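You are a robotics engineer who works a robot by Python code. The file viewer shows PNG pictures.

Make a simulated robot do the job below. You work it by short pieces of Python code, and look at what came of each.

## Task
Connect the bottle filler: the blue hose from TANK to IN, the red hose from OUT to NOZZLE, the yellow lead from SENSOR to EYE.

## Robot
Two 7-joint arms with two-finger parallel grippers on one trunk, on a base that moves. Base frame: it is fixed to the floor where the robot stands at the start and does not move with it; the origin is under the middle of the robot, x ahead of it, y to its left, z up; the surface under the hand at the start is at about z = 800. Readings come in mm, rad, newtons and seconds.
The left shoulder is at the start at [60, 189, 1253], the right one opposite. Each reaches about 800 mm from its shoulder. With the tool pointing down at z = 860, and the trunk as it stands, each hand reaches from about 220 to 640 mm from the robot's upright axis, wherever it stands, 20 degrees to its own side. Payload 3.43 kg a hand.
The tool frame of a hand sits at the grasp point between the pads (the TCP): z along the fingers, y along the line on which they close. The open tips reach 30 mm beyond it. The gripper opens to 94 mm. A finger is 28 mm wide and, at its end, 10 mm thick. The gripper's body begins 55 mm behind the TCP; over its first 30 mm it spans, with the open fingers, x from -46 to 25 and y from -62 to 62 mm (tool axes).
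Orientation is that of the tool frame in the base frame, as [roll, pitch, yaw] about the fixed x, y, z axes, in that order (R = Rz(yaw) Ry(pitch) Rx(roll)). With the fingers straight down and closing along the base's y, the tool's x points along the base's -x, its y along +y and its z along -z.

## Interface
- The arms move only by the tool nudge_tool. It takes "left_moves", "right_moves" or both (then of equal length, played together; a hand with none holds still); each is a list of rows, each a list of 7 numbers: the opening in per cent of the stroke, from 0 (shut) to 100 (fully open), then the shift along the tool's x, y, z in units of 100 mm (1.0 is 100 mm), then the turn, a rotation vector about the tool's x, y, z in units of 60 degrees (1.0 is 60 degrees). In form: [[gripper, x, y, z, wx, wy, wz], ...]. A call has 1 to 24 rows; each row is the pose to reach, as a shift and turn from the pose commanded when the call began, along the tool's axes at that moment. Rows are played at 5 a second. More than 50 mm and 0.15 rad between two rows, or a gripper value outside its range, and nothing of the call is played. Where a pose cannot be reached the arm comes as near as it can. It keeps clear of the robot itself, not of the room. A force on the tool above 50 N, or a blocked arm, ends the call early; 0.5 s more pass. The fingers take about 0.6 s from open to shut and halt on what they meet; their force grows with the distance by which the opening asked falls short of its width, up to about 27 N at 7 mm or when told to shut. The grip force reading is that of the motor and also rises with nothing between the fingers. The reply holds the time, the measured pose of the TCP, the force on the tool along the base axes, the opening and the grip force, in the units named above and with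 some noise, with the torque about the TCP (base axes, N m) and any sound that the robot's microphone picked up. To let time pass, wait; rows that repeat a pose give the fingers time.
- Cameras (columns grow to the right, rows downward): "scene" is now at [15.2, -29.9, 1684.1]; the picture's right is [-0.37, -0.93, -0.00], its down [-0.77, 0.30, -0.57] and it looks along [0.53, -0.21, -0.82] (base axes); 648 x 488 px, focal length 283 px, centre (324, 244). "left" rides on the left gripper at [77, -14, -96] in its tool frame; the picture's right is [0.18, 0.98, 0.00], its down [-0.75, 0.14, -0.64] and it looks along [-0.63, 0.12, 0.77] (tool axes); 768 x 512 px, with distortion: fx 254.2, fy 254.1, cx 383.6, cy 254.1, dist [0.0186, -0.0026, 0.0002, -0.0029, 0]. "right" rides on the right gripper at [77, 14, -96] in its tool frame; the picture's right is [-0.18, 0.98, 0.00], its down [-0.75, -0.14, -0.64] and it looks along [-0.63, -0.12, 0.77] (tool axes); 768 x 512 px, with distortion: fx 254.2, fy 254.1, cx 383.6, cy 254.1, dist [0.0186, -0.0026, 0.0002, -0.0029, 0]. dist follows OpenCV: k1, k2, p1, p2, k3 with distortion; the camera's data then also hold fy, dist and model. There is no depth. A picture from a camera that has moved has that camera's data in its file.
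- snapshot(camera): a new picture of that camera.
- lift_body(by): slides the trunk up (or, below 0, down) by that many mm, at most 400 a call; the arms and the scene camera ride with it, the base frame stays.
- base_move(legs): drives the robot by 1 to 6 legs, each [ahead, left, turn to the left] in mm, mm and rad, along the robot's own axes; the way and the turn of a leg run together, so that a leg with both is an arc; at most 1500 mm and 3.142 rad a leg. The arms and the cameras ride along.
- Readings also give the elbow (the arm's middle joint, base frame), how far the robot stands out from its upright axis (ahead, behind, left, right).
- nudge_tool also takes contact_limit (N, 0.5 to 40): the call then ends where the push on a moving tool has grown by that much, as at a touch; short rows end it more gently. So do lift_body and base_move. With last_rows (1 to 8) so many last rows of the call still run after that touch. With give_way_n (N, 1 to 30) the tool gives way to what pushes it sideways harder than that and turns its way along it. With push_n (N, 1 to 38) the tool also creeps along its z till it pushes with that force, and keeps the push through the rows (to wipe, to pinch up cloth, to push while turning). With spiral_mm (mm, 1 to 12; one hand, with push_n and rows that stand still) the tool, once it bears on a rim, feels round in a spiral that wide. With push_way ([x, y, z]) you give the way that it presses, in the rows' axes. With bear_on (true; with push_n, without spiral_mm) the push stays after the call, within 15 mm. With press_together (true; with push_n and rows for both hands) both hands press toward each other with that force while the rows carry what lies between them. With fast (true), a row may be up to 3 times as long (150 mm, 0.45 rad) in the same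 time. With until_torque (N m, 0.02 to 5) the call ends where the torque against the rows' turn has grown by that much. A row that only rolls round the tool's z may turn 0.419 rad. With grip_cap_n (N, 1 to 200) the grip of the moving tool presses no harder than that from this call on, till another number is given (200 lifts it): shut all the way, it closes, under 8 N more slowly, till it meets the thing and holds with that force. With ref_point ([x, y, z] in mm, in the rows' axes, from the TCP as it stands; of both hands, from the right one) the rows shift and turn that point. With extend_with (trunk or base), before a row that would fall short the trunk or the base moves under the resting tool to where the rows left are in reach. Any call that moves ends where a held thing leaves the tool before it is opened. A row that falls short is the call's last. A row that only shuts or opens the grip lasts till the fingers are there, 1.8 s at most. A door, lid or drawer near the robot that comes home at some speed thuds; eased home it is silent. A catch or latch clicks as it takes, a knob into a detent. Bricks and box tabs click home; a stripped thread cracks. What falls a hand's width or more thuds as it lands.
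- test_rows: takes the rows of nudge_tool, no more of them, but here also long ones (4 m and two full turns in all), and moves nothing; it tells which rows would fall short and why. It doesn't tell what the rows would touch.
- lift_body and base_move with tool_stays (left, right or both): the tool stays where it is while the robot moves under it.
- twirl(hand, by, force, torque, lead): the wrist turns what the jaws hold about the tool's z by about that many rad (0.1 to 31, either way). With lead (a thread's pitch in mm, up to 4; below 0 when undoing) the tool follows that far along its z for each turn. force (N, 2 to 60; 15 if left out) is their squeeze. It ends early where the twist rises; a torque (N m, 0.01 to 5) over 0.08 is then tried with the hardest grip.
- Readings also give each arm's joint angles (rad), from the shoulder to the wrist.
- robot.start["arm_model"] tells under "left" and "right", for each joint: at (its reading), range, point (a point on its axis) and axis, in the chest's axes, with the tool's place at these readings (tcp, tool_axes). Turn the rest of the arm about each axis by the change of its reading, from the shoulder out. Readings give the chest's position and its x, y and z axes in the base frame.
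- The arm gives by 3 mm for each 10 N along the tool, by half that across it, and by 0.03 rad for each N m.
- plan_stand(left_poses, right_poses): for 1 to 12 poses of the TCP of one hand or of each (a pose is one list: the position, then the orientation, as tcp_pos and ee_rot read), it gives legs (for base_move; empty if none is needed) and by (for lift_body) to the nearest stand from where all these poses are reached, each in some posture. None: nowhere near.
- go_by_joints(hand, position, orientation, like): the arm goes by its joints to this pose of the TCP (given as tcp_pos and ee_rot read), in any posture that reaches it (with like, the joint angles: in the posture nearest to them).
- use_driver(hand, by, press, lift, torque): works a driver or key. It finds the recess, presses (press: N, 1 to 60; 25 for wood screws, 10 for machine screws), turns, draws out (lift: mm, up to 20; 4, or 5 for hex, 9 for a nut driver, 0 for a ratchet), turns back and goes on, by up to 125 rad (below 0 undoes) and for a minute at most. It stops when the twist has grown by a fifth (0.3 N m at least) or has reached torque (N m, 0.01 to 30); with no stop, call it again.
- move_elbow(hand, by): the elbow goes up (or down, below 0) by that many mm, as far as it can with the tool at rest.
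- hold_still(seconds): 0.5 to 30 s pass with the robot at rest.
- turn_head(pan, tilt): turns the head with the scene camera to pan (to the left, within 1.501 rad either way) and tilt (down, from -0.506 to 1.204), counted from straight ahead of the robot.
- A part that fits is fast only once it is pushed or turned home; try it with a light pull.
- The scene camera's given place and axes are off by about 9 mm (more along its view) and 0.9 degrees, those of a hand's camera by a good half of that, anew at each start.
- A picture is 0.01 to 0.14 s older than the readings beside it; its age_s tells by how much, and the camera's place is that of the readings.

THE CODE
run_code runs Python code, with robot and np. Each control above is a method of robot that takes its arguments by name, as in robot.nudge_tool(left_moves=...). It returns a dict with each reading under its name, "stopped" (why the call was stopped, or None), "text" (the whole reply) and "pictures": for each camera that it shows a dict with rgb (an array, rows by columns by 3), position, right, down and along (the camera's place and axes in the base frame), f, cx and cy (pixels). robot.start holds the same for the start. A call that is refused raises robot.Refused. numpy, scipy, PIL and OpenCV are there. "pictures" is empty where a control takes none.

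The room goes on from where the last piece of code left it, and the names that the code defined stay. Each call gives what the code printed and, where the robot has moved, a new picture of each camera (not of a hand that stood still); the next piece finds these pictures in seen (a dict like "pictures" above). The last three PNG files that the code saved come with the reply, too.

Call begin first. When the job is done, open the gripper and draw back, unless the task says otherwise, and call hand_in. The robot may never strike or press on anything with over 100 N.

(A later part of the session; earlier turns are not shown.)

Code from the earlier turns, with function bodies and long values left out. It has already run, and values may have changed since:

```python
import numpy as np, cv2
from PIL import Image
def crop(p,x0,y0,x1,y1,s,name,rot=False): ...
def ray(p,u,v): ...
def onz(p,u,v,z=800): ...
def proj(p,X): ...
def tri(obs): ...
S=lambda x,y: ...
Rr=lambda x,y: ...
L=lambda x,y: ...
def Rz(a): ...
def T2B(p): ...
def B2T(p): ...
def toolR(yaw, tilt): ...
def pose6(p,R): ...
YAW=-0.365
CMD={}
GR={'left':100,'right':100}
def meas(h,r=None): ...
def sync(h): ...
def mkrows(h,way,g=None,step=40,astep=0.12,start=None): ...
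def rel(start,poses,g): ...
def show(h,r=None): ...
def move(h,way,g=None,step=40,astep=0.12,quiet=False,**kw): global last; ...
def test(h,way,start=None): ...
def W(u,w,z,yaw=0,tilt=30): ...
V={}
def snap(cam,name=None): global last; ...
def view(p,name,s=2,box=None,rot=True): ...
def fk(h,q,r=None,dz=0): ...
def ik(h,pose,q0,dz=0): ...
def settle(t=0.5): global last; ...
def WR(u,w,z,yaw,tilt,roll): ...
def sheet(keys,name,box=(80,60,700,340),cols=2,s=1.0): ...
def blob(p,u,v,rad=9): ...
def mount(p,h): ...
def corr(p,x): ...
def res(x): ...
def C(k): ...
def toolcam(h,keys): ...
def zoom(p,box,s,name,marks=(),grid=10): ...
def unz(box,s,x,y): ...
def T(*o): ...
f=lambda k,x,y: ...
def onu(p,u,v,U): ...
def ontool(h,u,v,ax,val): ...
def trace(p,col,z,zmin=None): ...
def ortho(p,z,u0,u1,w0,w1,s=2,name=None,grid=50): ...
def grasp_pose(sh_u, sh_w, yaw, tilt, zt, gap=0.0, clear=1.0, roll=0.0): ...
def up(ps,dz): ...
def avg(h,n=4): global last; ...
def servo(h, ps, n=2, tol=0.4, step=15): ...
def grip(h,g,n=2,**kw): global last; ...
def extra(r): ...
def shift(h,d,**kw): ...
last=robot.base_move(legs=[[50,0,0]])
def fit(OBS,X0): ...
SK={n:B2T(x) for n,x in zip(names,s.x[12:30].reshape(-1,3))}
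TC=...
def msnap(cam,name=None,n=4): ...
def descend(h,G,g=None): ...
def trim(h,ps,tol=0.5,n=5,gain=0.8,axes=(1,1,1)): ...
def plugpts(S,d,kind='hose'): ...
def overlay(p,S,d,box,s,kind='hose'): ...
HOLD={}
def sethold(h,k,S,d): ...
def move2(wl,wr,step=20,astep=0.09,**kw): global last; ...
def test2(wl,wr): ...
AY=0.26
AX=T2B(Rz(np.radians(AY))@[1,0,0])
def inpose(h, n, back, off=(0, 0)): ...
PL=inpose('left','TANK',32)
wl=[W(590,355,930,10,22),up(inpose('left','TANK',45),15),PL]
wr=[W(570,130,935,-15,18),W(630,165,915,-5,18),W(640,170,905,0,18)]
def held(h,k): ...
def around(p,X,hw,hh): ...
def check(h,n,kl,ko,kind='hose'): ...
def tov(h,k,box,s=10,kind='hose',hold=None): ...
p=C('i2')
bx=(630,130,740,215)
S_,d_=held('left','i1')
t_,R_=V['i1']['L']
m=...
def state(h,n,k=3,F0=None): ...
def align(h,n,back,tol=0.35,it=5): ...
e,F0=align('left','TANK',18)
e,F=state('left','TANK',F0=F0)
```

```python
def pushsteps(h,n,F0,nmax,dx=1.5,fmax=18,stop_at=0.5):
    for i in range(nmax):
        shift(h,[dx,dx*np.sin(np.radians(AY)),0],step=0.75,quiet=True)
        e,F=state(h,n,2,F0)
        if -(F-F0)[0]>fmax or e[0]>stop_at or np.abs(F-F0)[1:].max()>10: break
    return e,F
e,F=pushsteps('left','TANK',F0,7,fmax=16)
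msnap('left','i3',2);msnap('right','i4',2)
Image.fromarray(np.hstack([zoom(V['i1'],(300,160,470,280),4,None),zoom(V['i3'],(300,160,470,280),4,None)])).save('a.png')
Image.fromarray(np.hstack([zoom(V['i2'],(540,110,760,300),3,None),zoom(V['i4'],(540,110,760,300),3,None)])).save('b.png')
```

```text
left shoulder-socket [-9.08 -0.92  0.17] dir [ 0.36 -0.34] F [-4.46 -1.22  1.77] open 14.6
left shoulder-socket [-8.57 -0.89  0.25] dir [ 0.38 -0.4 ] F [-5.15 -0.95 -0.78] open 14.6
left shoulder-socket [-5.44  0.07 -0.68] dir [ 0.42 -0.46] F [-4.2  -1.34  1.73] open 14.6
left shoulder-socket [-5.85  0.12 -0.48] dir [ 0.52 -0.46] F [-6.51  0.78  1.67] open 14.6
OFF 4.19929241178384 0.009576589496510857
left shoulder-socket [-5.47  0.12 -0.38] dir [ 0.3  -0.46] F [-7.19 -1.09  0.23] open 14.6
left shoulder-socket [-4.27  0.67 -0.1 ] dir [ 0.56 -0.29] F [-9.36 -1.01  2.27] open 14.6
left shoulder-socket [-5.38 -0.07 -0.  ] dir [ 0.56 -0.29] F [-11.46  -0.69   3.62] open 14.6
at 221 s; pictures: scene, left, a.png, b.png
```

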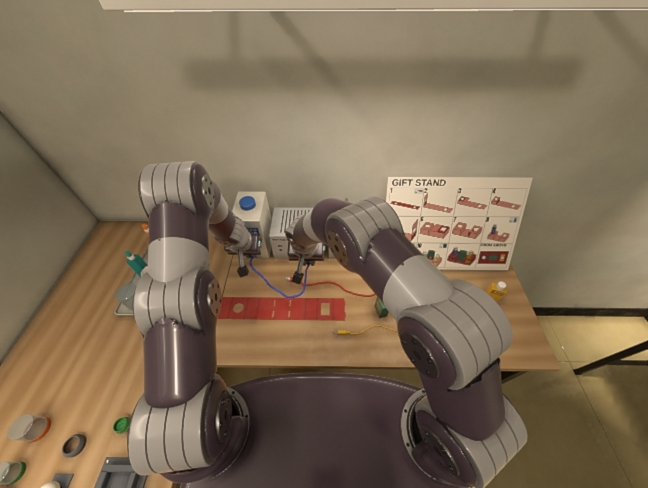

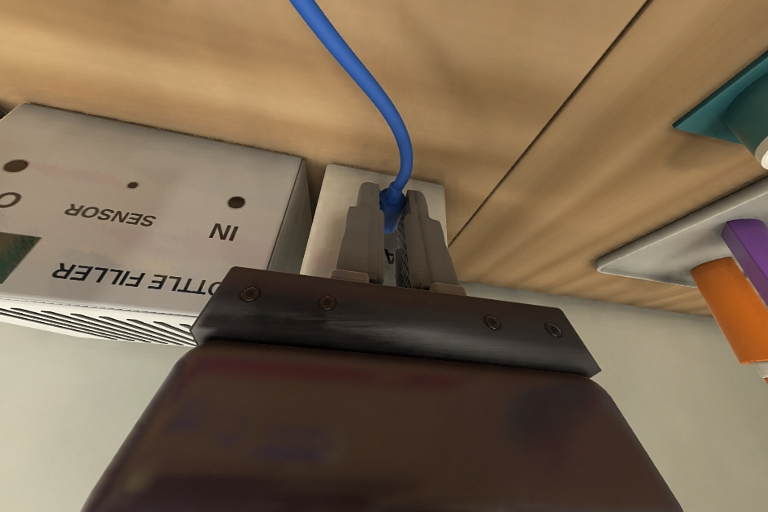

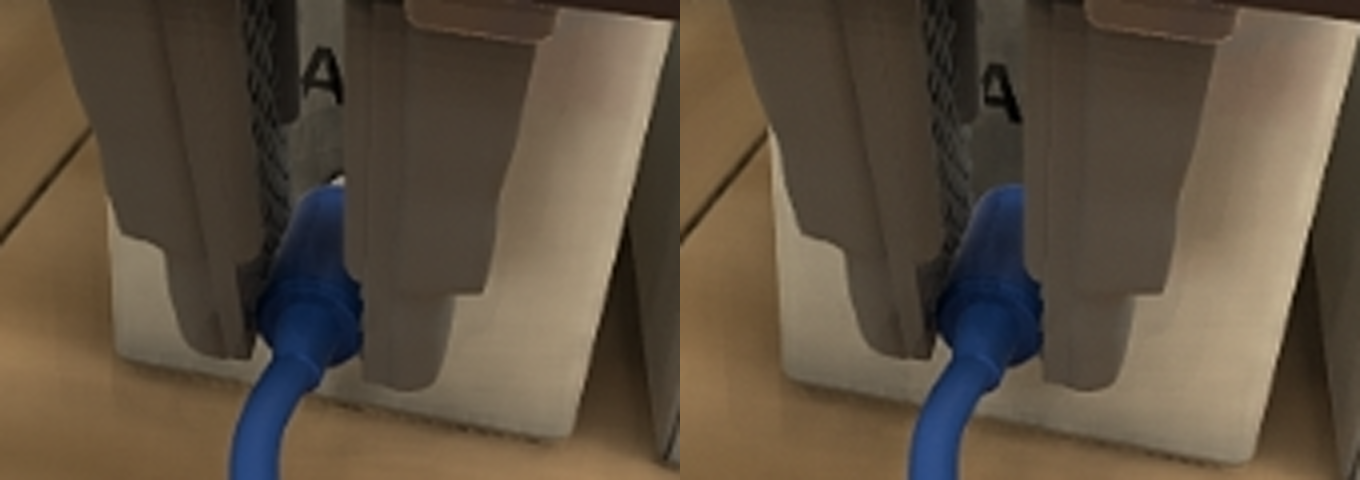

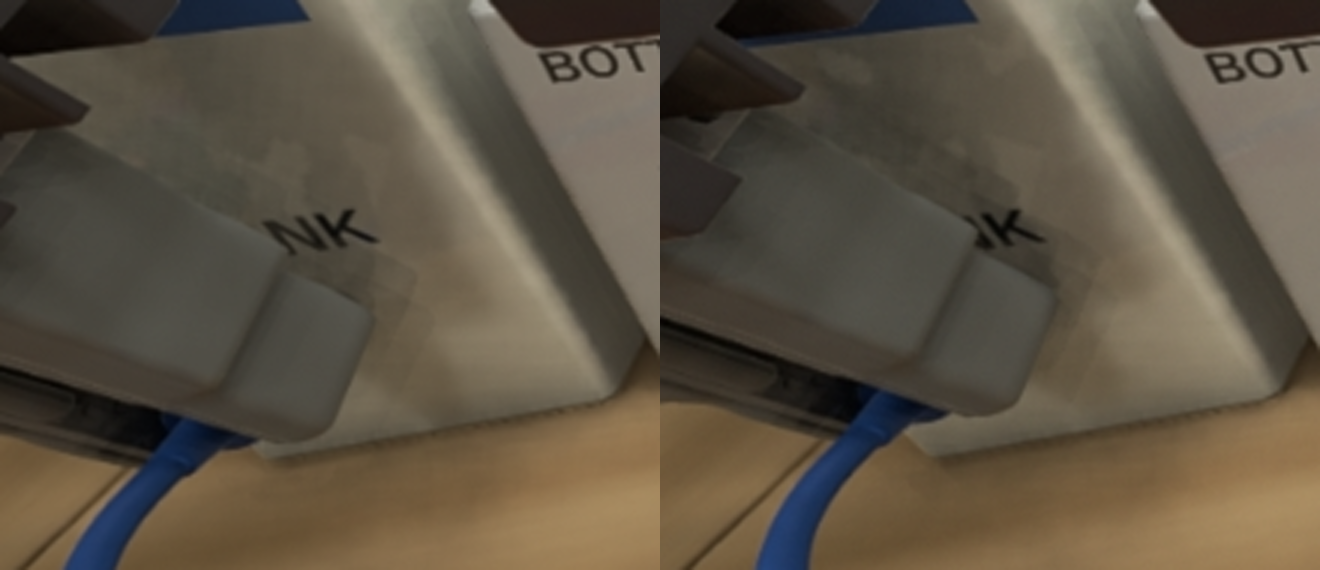

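```python
LOG=[]
def settle(t=0.5):
    global last
    last=robot.hold_still(seconds=t); extra(last); return last
settle(1.5);show('left');print(last['text'])
def planeview(p,U,w0,w1,z0,z1,s=4):
    ws=np.arange(w1,w0,-1/s);zs=np.arange(z1,z0,-1/s)
    ZZ,WW=np.meshgrid(zs,ws,indexing='ij')
    X=(Rz(YAW)@np.stack([np.full(ZZ.size,U,float),WW.ravel(),ZZ.ravel()])).T
    uv=proj(p,X)
    return cv2.remap(p['rgb'],uv[:,0].reshape(ZZ.shape).astype('f4'),uv[:,1].reshape(ZZ.shape).astype('f4'),cv2.INTER_CUBIC)
msnap('right','i5',4)
ims=[planeview(C(k),712.5,230,410,790,930,3.5) for k in ('q9','i2','i4','i5')]
for im in ims:
    for w in (312,358): im[:,int((410-w)*3.5)]=(0,255,0)
    for z in (800,849,900): im[int((930-z)*3.5)]=(0,255,0)
Image.fromarray(np.vstack([np.hstack(ims[:2]),np.hstack(ims[2:])])).save('a.png')
view(V['i5'],'b.png',1.7)
```

```text
left T [682.39 357.64 875.1 ] z [ 0.37 -0.   -0.93] F [-12.09  -1.41   3.4 ] M [-0.03  0.15 -0.03] open 14.6 gf 27.3 elb [ 475.  341. 1306.] q [0.126, 1.045, -0.162, 1.873, -1.813, -0.052, 1.696] stop None
clock: 222.7
left_tcp_pos: [765.1, 90.5, 875.1]
left_ee_rot: [-3.137, 0.378, 2.788]
left_force: [-11.8, 3.0, 3.4]
left_mean force: [-10.66, 3.12, 3.75]
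left_wrist_torque: [0.03, 0.15, -0.03]
left_opening: 14.6
left_finger_force: 27.3
left_joint angles: [0.126, 1.045, -0.162, 1.873, -1.813, -0.052, 1.696]
left_elbow: [565.6, 148.7, 1305.6]
right_tcp_pos: [656.8, -68.2, 906.2]
right_ee_rot: [3.139, 0.32, 2.776]
right_force: [0.4, -0.5, 0.4]
right_mean force: [0.04, -0.07, -0.27]
right_wrist_torque: [0.01, 0.01, 0.01]
right_opening: 14.5
right_finger_force: 27.3
right_joint angles: [-0.572, 0.588, 0.726, 1.143, -0.407, 0.445, 0.93]
right_elbow: [401.3, -88.5, 1289.9]
trunk travel left (down, up): [-722.0, 268.0]
robot x, y, heading: [169.4, 53.4, -0.356]
stands out: [573.0, 263.0, 290.0, 279.0]
chest position: [168.5, 55.3, 1149.5]
chest axes: [[0.9372, -0.3489, -0.0002], [0.3489, 0.9372, -0.0006], [0.0004, 0.0005, 1.0]]
head pan, tilt: [0.0, 0.901]
at 225 s; pictures: scene, a.png, b.png
```

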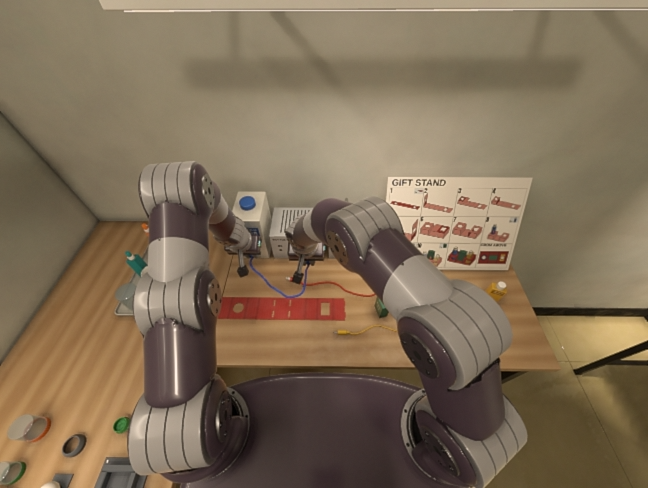

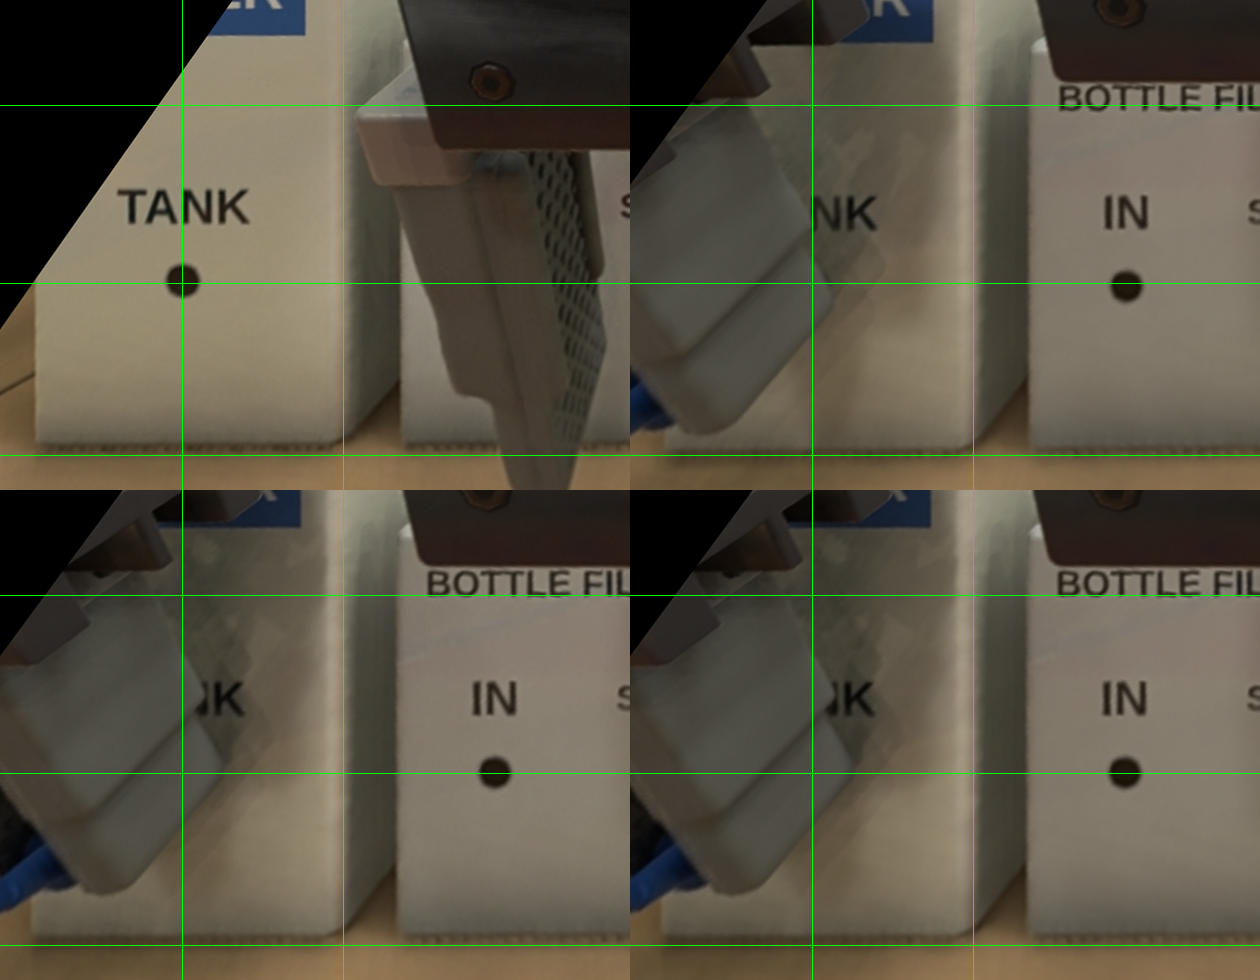

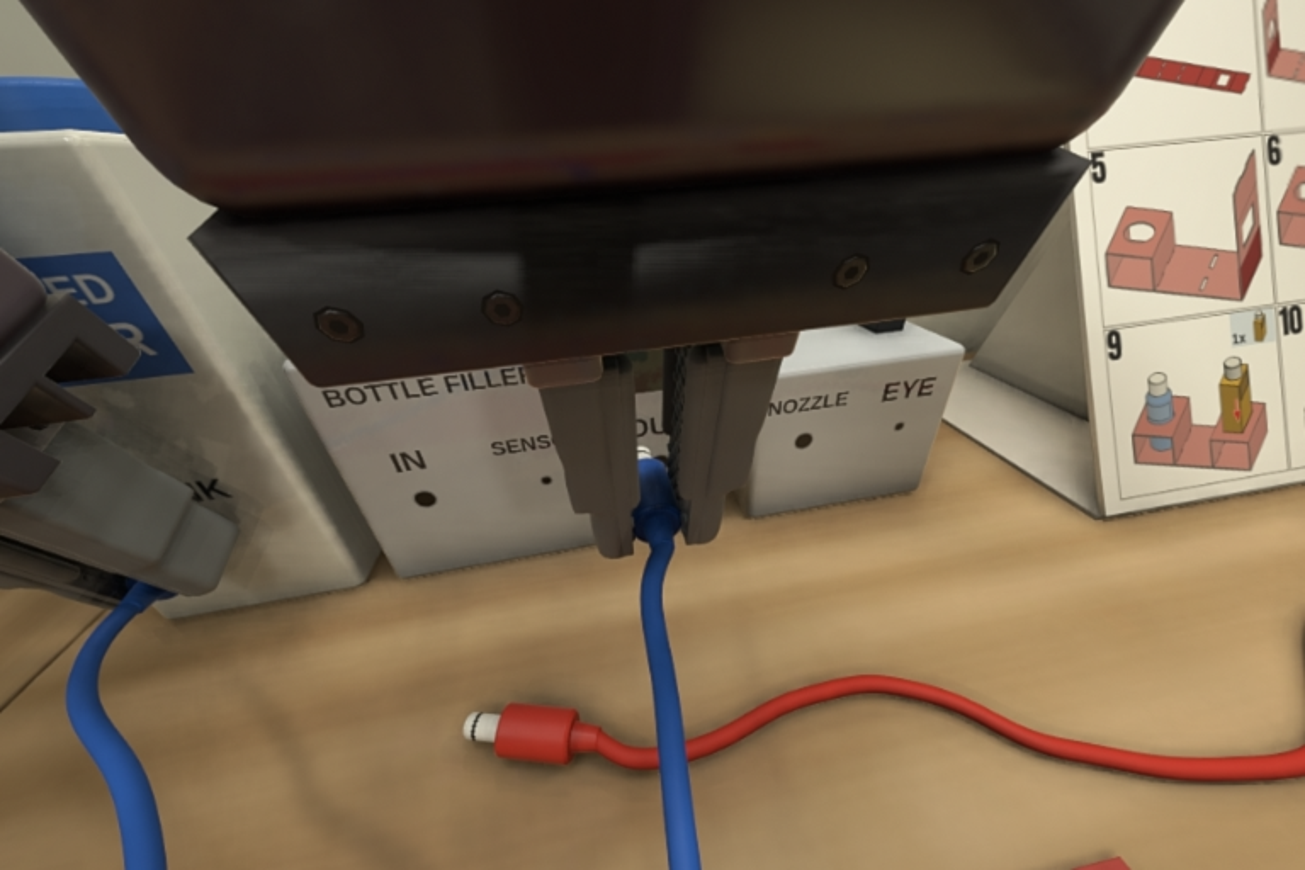

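```python
def rshift(h,d,n=2,**kw):
    # plain relative shift in table axes, no tracking check
    global last
    p,R=CMD[h];d=np.array(d,float)
    rows=rel(CMD[h],[(p+T2B(d)*i/n,R) for i in range(1,n+1)],GR[h])
    last=robot.nudge_tool(**{h+'_moves':rows},**kw);extra(last)
    CMD[h]=(p+T2B(d),R)
    if last['stopped']: sync(h)
def pushsteps(h,n,F0,nmax,dx=1.5,fmax=18,stop_at=0.5,F=None):
    for i in range(nmax):
        lat=np.zeros(2) if F is None else np.clip(np.where(np.abs((F-F0)[1:])>2,(F-F0)[1:],0)*0.15,-.7,.7)
        rshift(h,[dx,lat[0],lat[1]])
        snd='click' in last['text']
        e,F=state(h,n,2,F0)
        if snd or -(F-F0)[0]>fmax or e[0]>stop_at or np.abs(F-F0)[1:].max()>10: break
    return e,F
e,F=pushsteps('left','TANK',F0,8,fmax=23,F=F)
show('left')
```

```text
left shoulder-socket [-4.15  0.41  0.47] dir [ 0.21 -0.57] F [-12.43  -2.77   2.42] open 14.6
  >> heard: snap
left shoulder-socket [-1.84 -0.55  0.25] dir [ 0.33 -0.4 ] F [-9.22 -0.95  1.88] open 14.6
left shoulder-socket [-0.07 -0.49  0.45] dir [ 0.29 -0.4 ] F [-10.44  -0.4   -0.32] open 14.6
left shoulder-socket [-0.09 -0.43  0.45] dir [ 0.22 -0.63] F [-15.2   -0.14   2.88] open 14.6
left shoulder-socket [-0.17 -0.5   0.38] dir [ 0.18 -0.8 ] F [-15.3   -0.44   1.02] open 14.6
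left shoulder-socket [-0.13 -0.42  0.43] dir [ 0.29 -0.92] F [-19.63   0.1    2.02] open 14.6
left shoulder-socket [-0.15 -0.42  0.4 ] dir [ 0.29 -0.97] F [-21.24  -0.03   1.52] open 14.6
left shoulder-socket [-0.24 -0.49  0.31] dir [ 0.2  -1.43] F [-24.38   0.21   2.52] open 14.6
left T [688.07 357.35 876.  ] z [ 0.35 -0.   -0.94] F [-24.05  -0.09   2.7 ] M [0.06 0.46 0.02] open 14.6 gf 27.0 elb [ 477.  342. 1302.] q [0.124, 1.082, -0.211, 1.854, -2.475, -0.079, 2.358] stop None
at 238 s; pictures: scene, left
```

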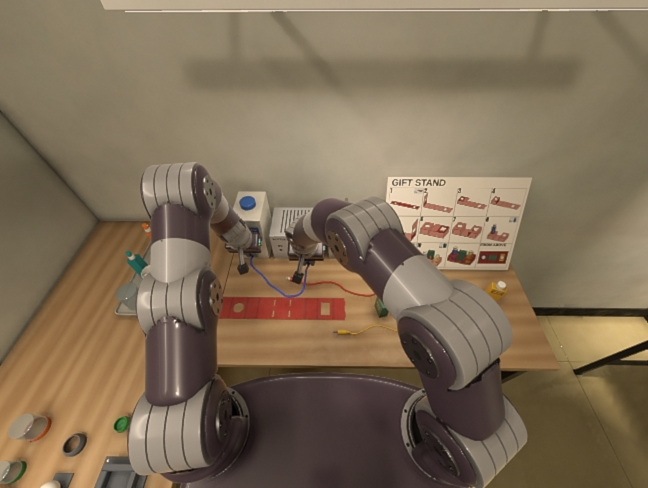

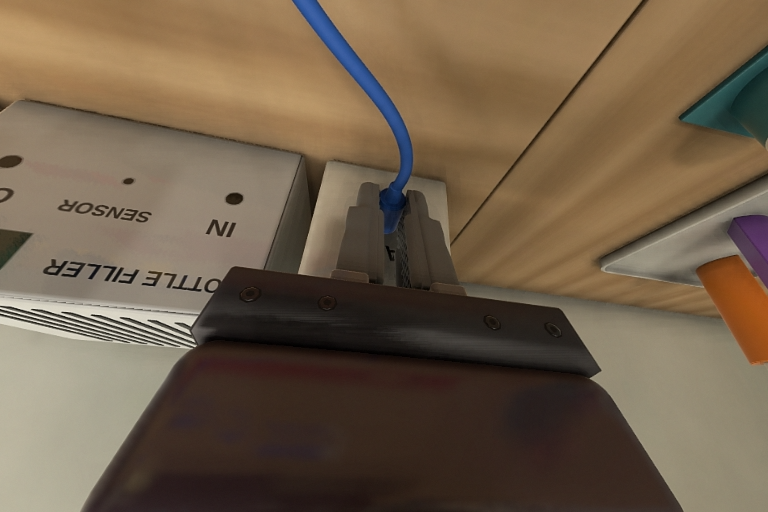

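```python
def pulltest(h,n,F0,target=4,nmax=16,dx=1.2):
    e0=None
    for i in range(nmax):
        rshift(h,[-dx,0,0])
        e,F=state(h,n,2,F0)
        if e0 is None: e0=e[0]
        if (F-F0)[0]>target or e[0]<e0-2.5: break
    return e,F
rshift('left',[-4,0,0],n=4);state('left','TANK',2,F0)
e,F=pulltest('left','TANK',F0,4);show('left')
```

```text
left shoulder-socket [-0.24 -0.49  0.41] dir [ 0.2  -1.43] F [-17.8   -0.06  -0.28] open 14.6
left shoulder-socket [-0.18 -0.49  0.36] dir [ 0.2  -1.32] F [-16.28  -0.12   0.38] open 14.6
left shoulder-socket [-0.2  -0.47  0.43] dir [ 0.28 -1.15] F [-15.1   -0.42   0.28] open 14.6
left shoulder-socket [-0.14 -0.37  0.43] dir [ 0.43 -0.92] F [-10.34   2.69  -0.03] open 14.6
left shoulder-socket [-0.18 -0.53  0.43] dir [ 0.22 -0.92] F [-10.66   1.71  -0.12] open 14.6
left shoulder-socket [-0.13 -0.44  0.48] dir [ 0.35 -0.8 ] F [-6.86  1.71 -1.58] open 14.6
left shoulder-socket [-0.17 -0.48  0.43] dir [ 0.35 -0.69] F [-4.7   2.22 -1.43] open 14.6
left shoulder-socket [-0.14 -0.5   0.43] dir [ 0.4  -0.69] F [-3.07  1.72 -2.77] open 14.6
left shoulder-socket [-0.17 -0.5   0.43] dir [ 0.3  -0.69] F [-0.51 -2.17 -5.52] open 14.6
left shoulder-socket [-0.17 -0.46  0.43] dir [ 0.32 -0.69] F [ 1.34  0.14 -5.28] open 14.6
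left shoulder-socket [-0.22 -0.45  0.43] dir [ 0.34 -0.69] F [ 1.76 -0.13 -5.77] open 14.6
left shoulder-socket [-0.21 -0.5   0.37] dir [ 0.32 -0.57] F [ 5.2   0.11 -6.28] open 14.6
left T [687.7 357.2 875.7] z [ 0.36  0.   -0.93] F [ 5.2  -0.15 -6.9 ] M [-0.03  0.07  0.03] open 14.6 gf 27.1 elb [ 474.  338. 1307.] q [0.122, 1.002, -0.086, 1.833, -1.96, -0.047, 1.843] stop None
at 258 s; pictures: scene
```

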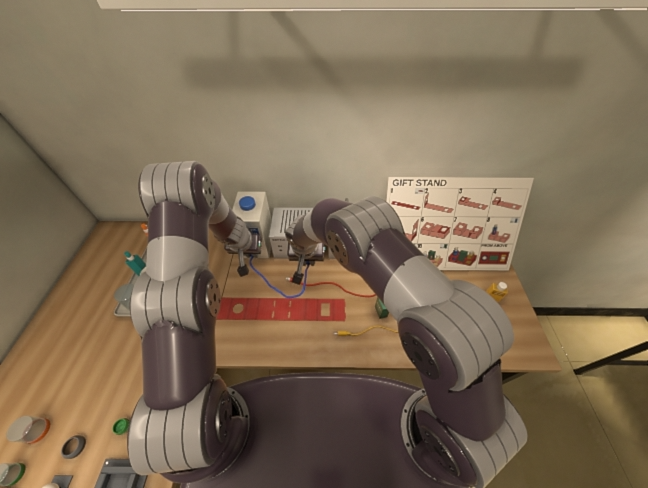

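```python
def unload(h,n,F0,it=5,tol=1.8):
    for i in range(it):
        e,F=state(h,n,2,F0);d=F-F0
        if np.abs(d).max()<tol: break
        rshift(h,np.clip(d*0.3,-3,3))
def release(h,g=30,back=(-22,0,45)):
    grip(h,g,n=3);settle();sync(h)
    shift(h,back,step=6,contact_limit=6)
unload('left','TANK',F0)
release('left',32)
msnap('left','o1',2);zoom(V['o1'],(320,120,480,260),6,'a.png')
msnap('right','o2',2);zoom(V['o2'],(600,130,760,260),6,'b.png');
```

```text
left shoulder-socket [-0.21 -0.5   0.47] dir [ 0.32 -0.57] F [ 5.26 -0.03 -6.97] open 14.6
left shoulder-socket [-0.17 -0.51  0.4 ] dir [ 0.38 -0.29] F [ 2.6   0.35 -1.08] open 14.6
left shoulder-socket [-0.21 -0.59  0.35] dir [ 0.39 -0.17] F [-1.94  1.02  0.38] open 14.6
left shoulder-socket [-0.14 -0.49  0.42] dir [ 0.41 -0.  ] F [2.06 0.63 1.92] open 14.6
left shoulder-socket [-0.21 -0.37  0.42] dir [ 0.41 -0.  ] F [ 0.9  -1.37 -0.12] open 14.6
left T [686.34 357.11 875.4 ] z [ 0.37  0.   -0.93] F [-0.77  0.35  0.6 ] M [0.02 0.01 0.03] open 29.6 gf 0.0 elb [ 474.  337. 1305.] q [0.124, 0.956, 0.012, 1.778, -1.883, -0.051, 1.763] stop None
left T [665.25 359.65 920.2 ] z [ 0.37 -0.   -0.93] F [ 0.57 -0.64  0.  ] M [ 0.01 -0.01 -0.02] open 29.6 gf 0.0 elb [ 448.  335. 1348.] q [0.136, 0.89, -0.168, 2.005, -2.115, -0.063, 1.988] stop None
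at 272 s; pictures: scene, left, a.png, b.png
```

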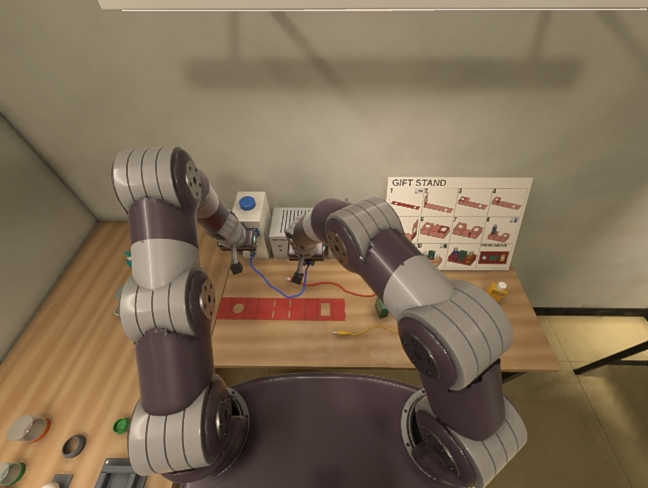

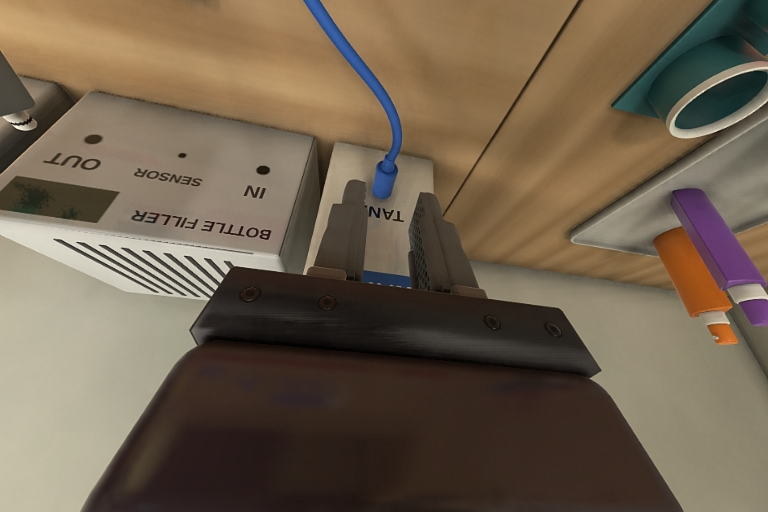

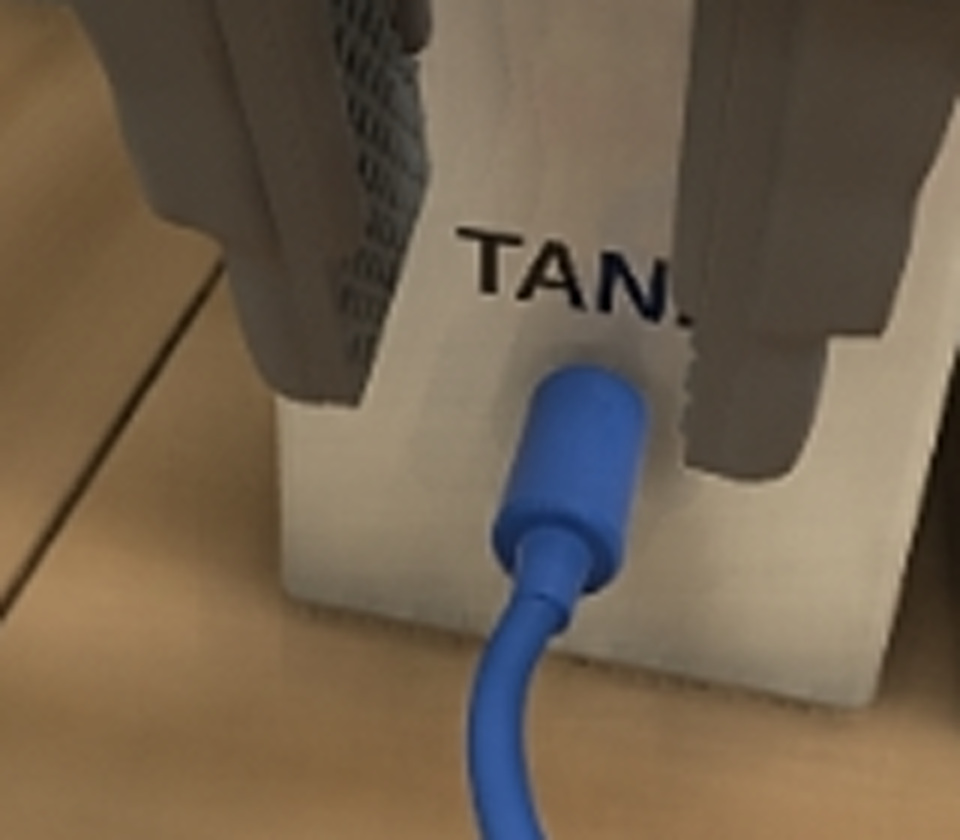

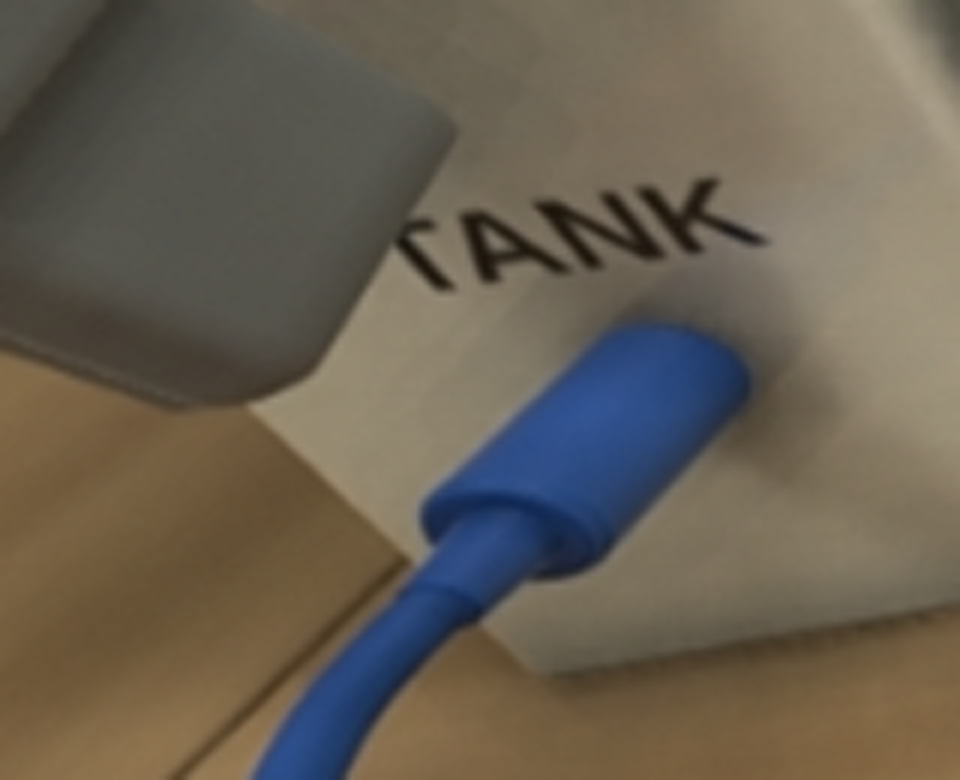

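```python
move('left',[W(620,370,970,0,22),W(560,400,1030,0,22)],step=15)
def joints(h,ps,q0):
    global last
    q,e=ik(h,ps,np.array(q0,float));print('like',q,e)
    p6=pose6(*ps)
    last=robot.go_by_joints(hand=h,position=p6[:3],orientation=p6[3:],like=[float(a) for a in q]);extra(last);settle();sync(h);show(h)
joints('left',W(570,410,1020,-15,10),[0.3,0.3,0.6,1.5,0,0.5,-0.3])
Image.fromarray(np.hstack([tov('right','b6',(362,175,402,255),11),tov('right','o2',(362,175,402,255),11)])).save('a.png')
test('right',[inpose('right','IN',40),inpose('right','IN',-8)])
```

```text
left T [ 559.05  401.4  1029.3 ] z [ 0.38 -0.01 -0.93] F [-0.98  0.59  0.4 ] M [-0.01  0.02 -0.02] open 29.6 gf 0.1 elb [ 326.  348. 1439.] q [0.328, 0.445, -0.202, 2.388, -2.414, -0.195, 2.107] stop None
like [ 0.32  0.39  0.13  1.98  0.2   0.51 -0.76] 0.00022360194568747904
left T [ 570.28  410.4  1019.6 ] z [ 0.17 -0.04 -0.99] F [ 0.37 -0.4  -0.2 ] M [-0.01  0.01  0.01] open 29.6 gf 0.0 elb [ 357.  358. 1418.] q [0.323, 0.557, -0.223, 2.171, 0.192, 0.497, -0.752] stop None
every row is in reach
at 279 s; pictures: scene, left, a.png
```

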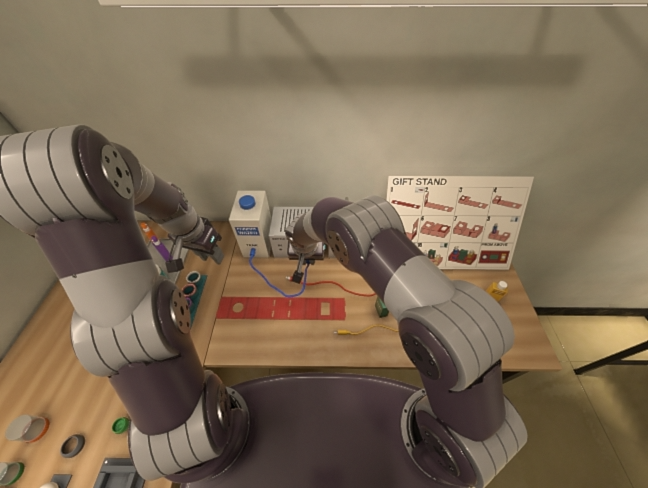

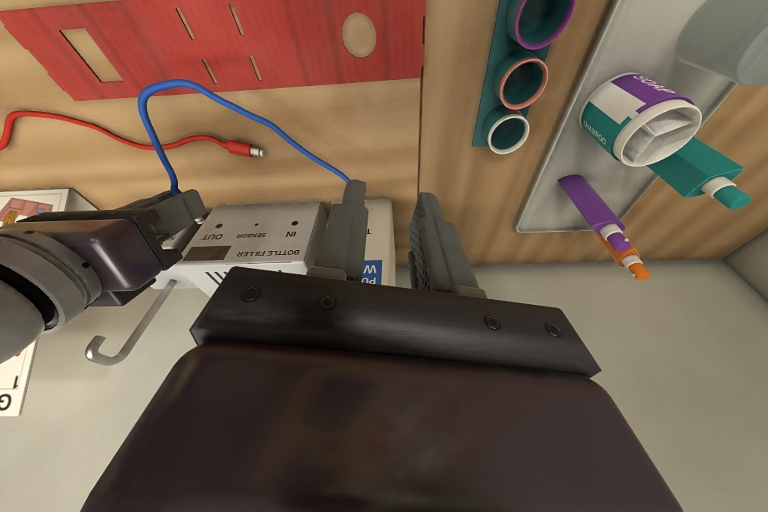

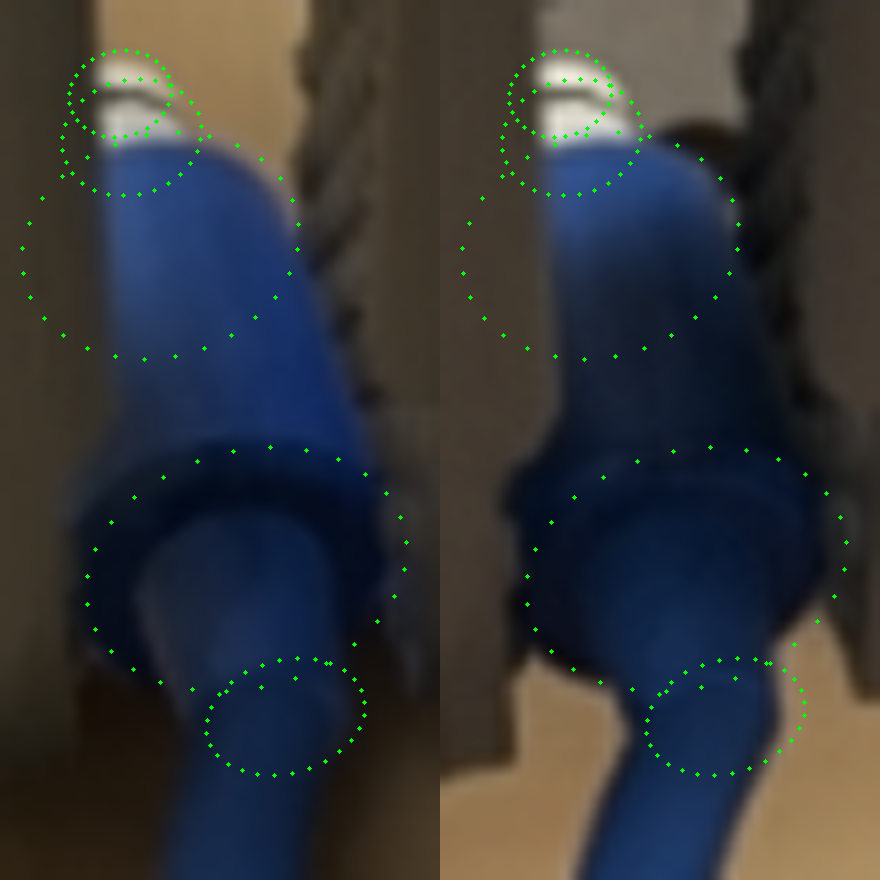

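```python
HOLD['right']=(HOLD['right'][0]+[0.3,0.3,0],HOLD['right'][1])
def align(h,n,back,tol=0.6,it=4):
    move(h,[inpose(h,n,back+3)],step=5,quiet=True)
    for i in range(it):
        e,F=state(h,n,3)
        if max(abs(e[1]),abs(e[2]))<tol or i==it-1: break
        c=np.where(np.abs(e[1:])>tol*0.7,-e[1:]*0.5,0)
        rshift(h,[0.7,c[0],c[1]],n=1)
    return e,F
move('right',[up(inpose('right','IN',50),25),inpose('right','IN',30)],step=10)
e,F0=align('right','IN',19)
msnap('right','i6');msnap('left','i7');check('right','IN','i6','i7')
```

```text
right T [656.59 267.17 875.  ] z [ 0.31  0.   -0.95] F [-1.39 -0.85 -0.5 ] M [0.01 0.03 0.  ] open 14.5 gf 26.3 elb [ 419.  113. 1220.] q [-0.709, 0.965, 0.501, 0.801, -0.337, 0.66, 0.955] stop None
right shoulder-socket [-23.18   1.25   0.12] dir [0.44 0.4 ] F [-0.02 -0.22 -0.33] open 14.5
right shoulder-socket [-22.17  -0.29   0.66] dir [0.44 0.4 ] F [ 0.06  0.13 -0.37] open 14.5
right shoulder-socket [-21.22   0.03   0.69] dir [0.44 0.4 ] F [-0.12 -0.26  0.17] open 14.5
right shoulder-socket [-21.23   0.06   0.66] dir [0.44 0.4 ] F [ 0.23 -0.23  0.2 ] open 14.5
shoulder-socket [-21.23  -0.03   0.66] dir [57.3   0.44  0.4 ]
at 294 s; pictures: scene, right, a.png, b.png
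```

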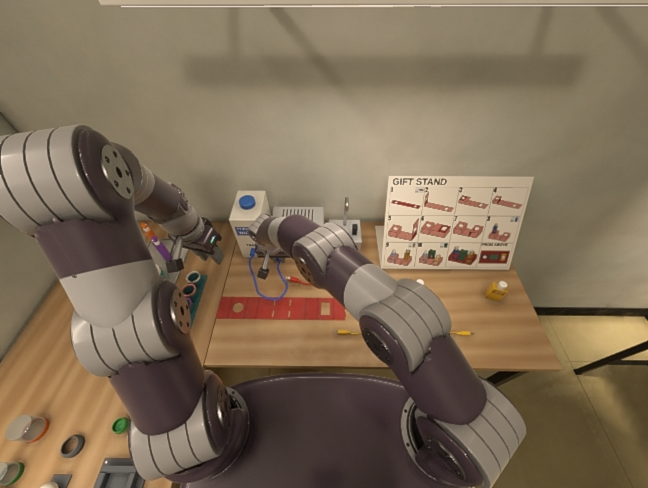

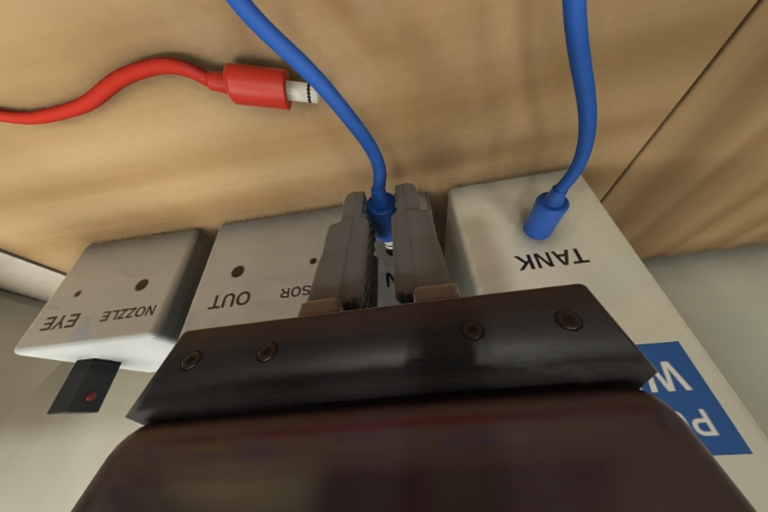

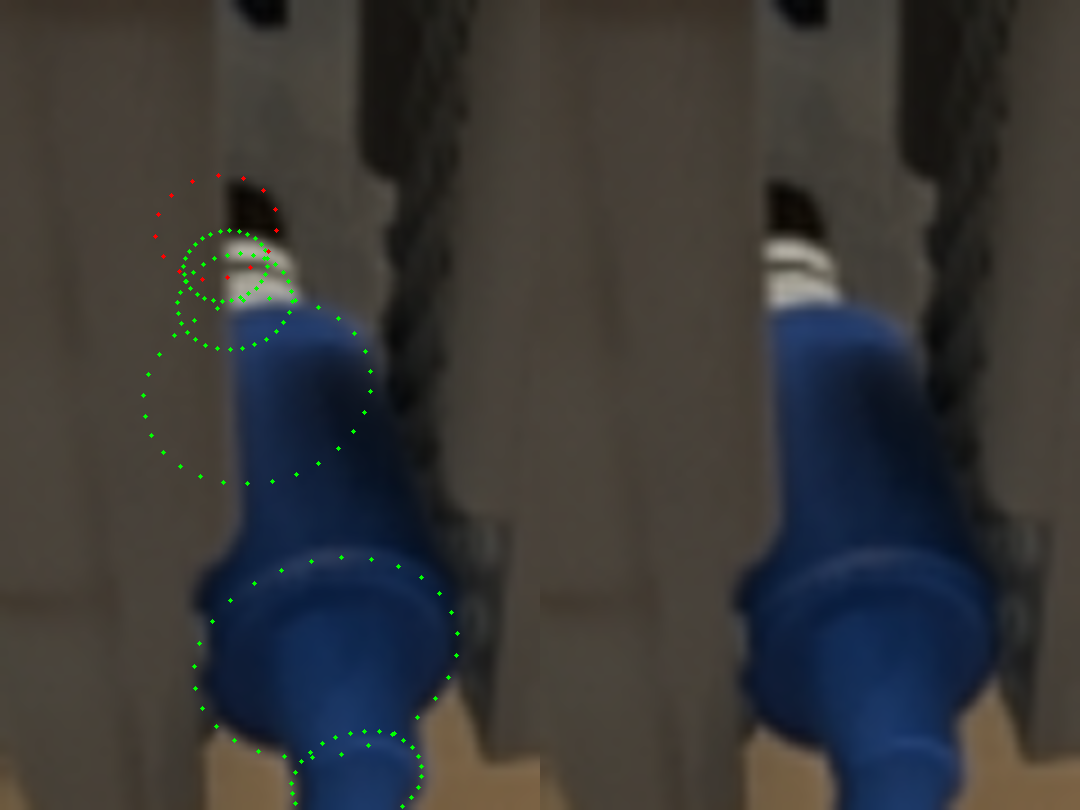

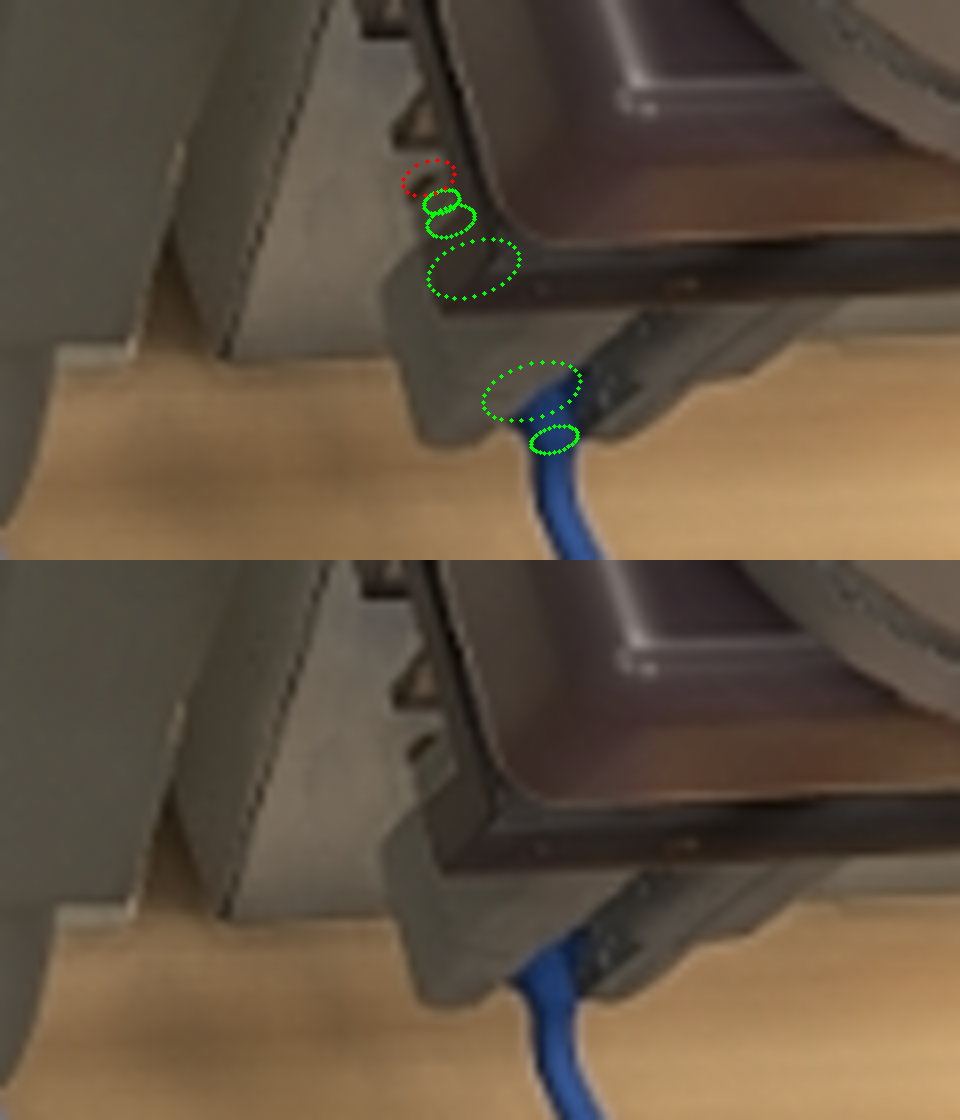

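```python
p=C('i7');t_,R_=V['i7']['R']
m=[tuple(x) for x in proj(p,[t_+R_@[x,y,z] for x in np.linspace(-46,25,15) for y in (47,) for z in (-55,-85)])]
m+=[(*x,(255,0,0)) for x in proj(p,[t_+R_@[-46,y,z] for y in np.linspace(-47,47,15) for z in (-55,-85)])]
zoom(p,(170,150,400,350),5,'a.png',m)
zoom(V['i5'],(600,130,768,400),4,'b.png')
p=C('o1');zoom(V['i7'],(170,150,400,350),5,'c.png');
```

```text
at 294 s; pictures: a.png, b.png, c.png
```

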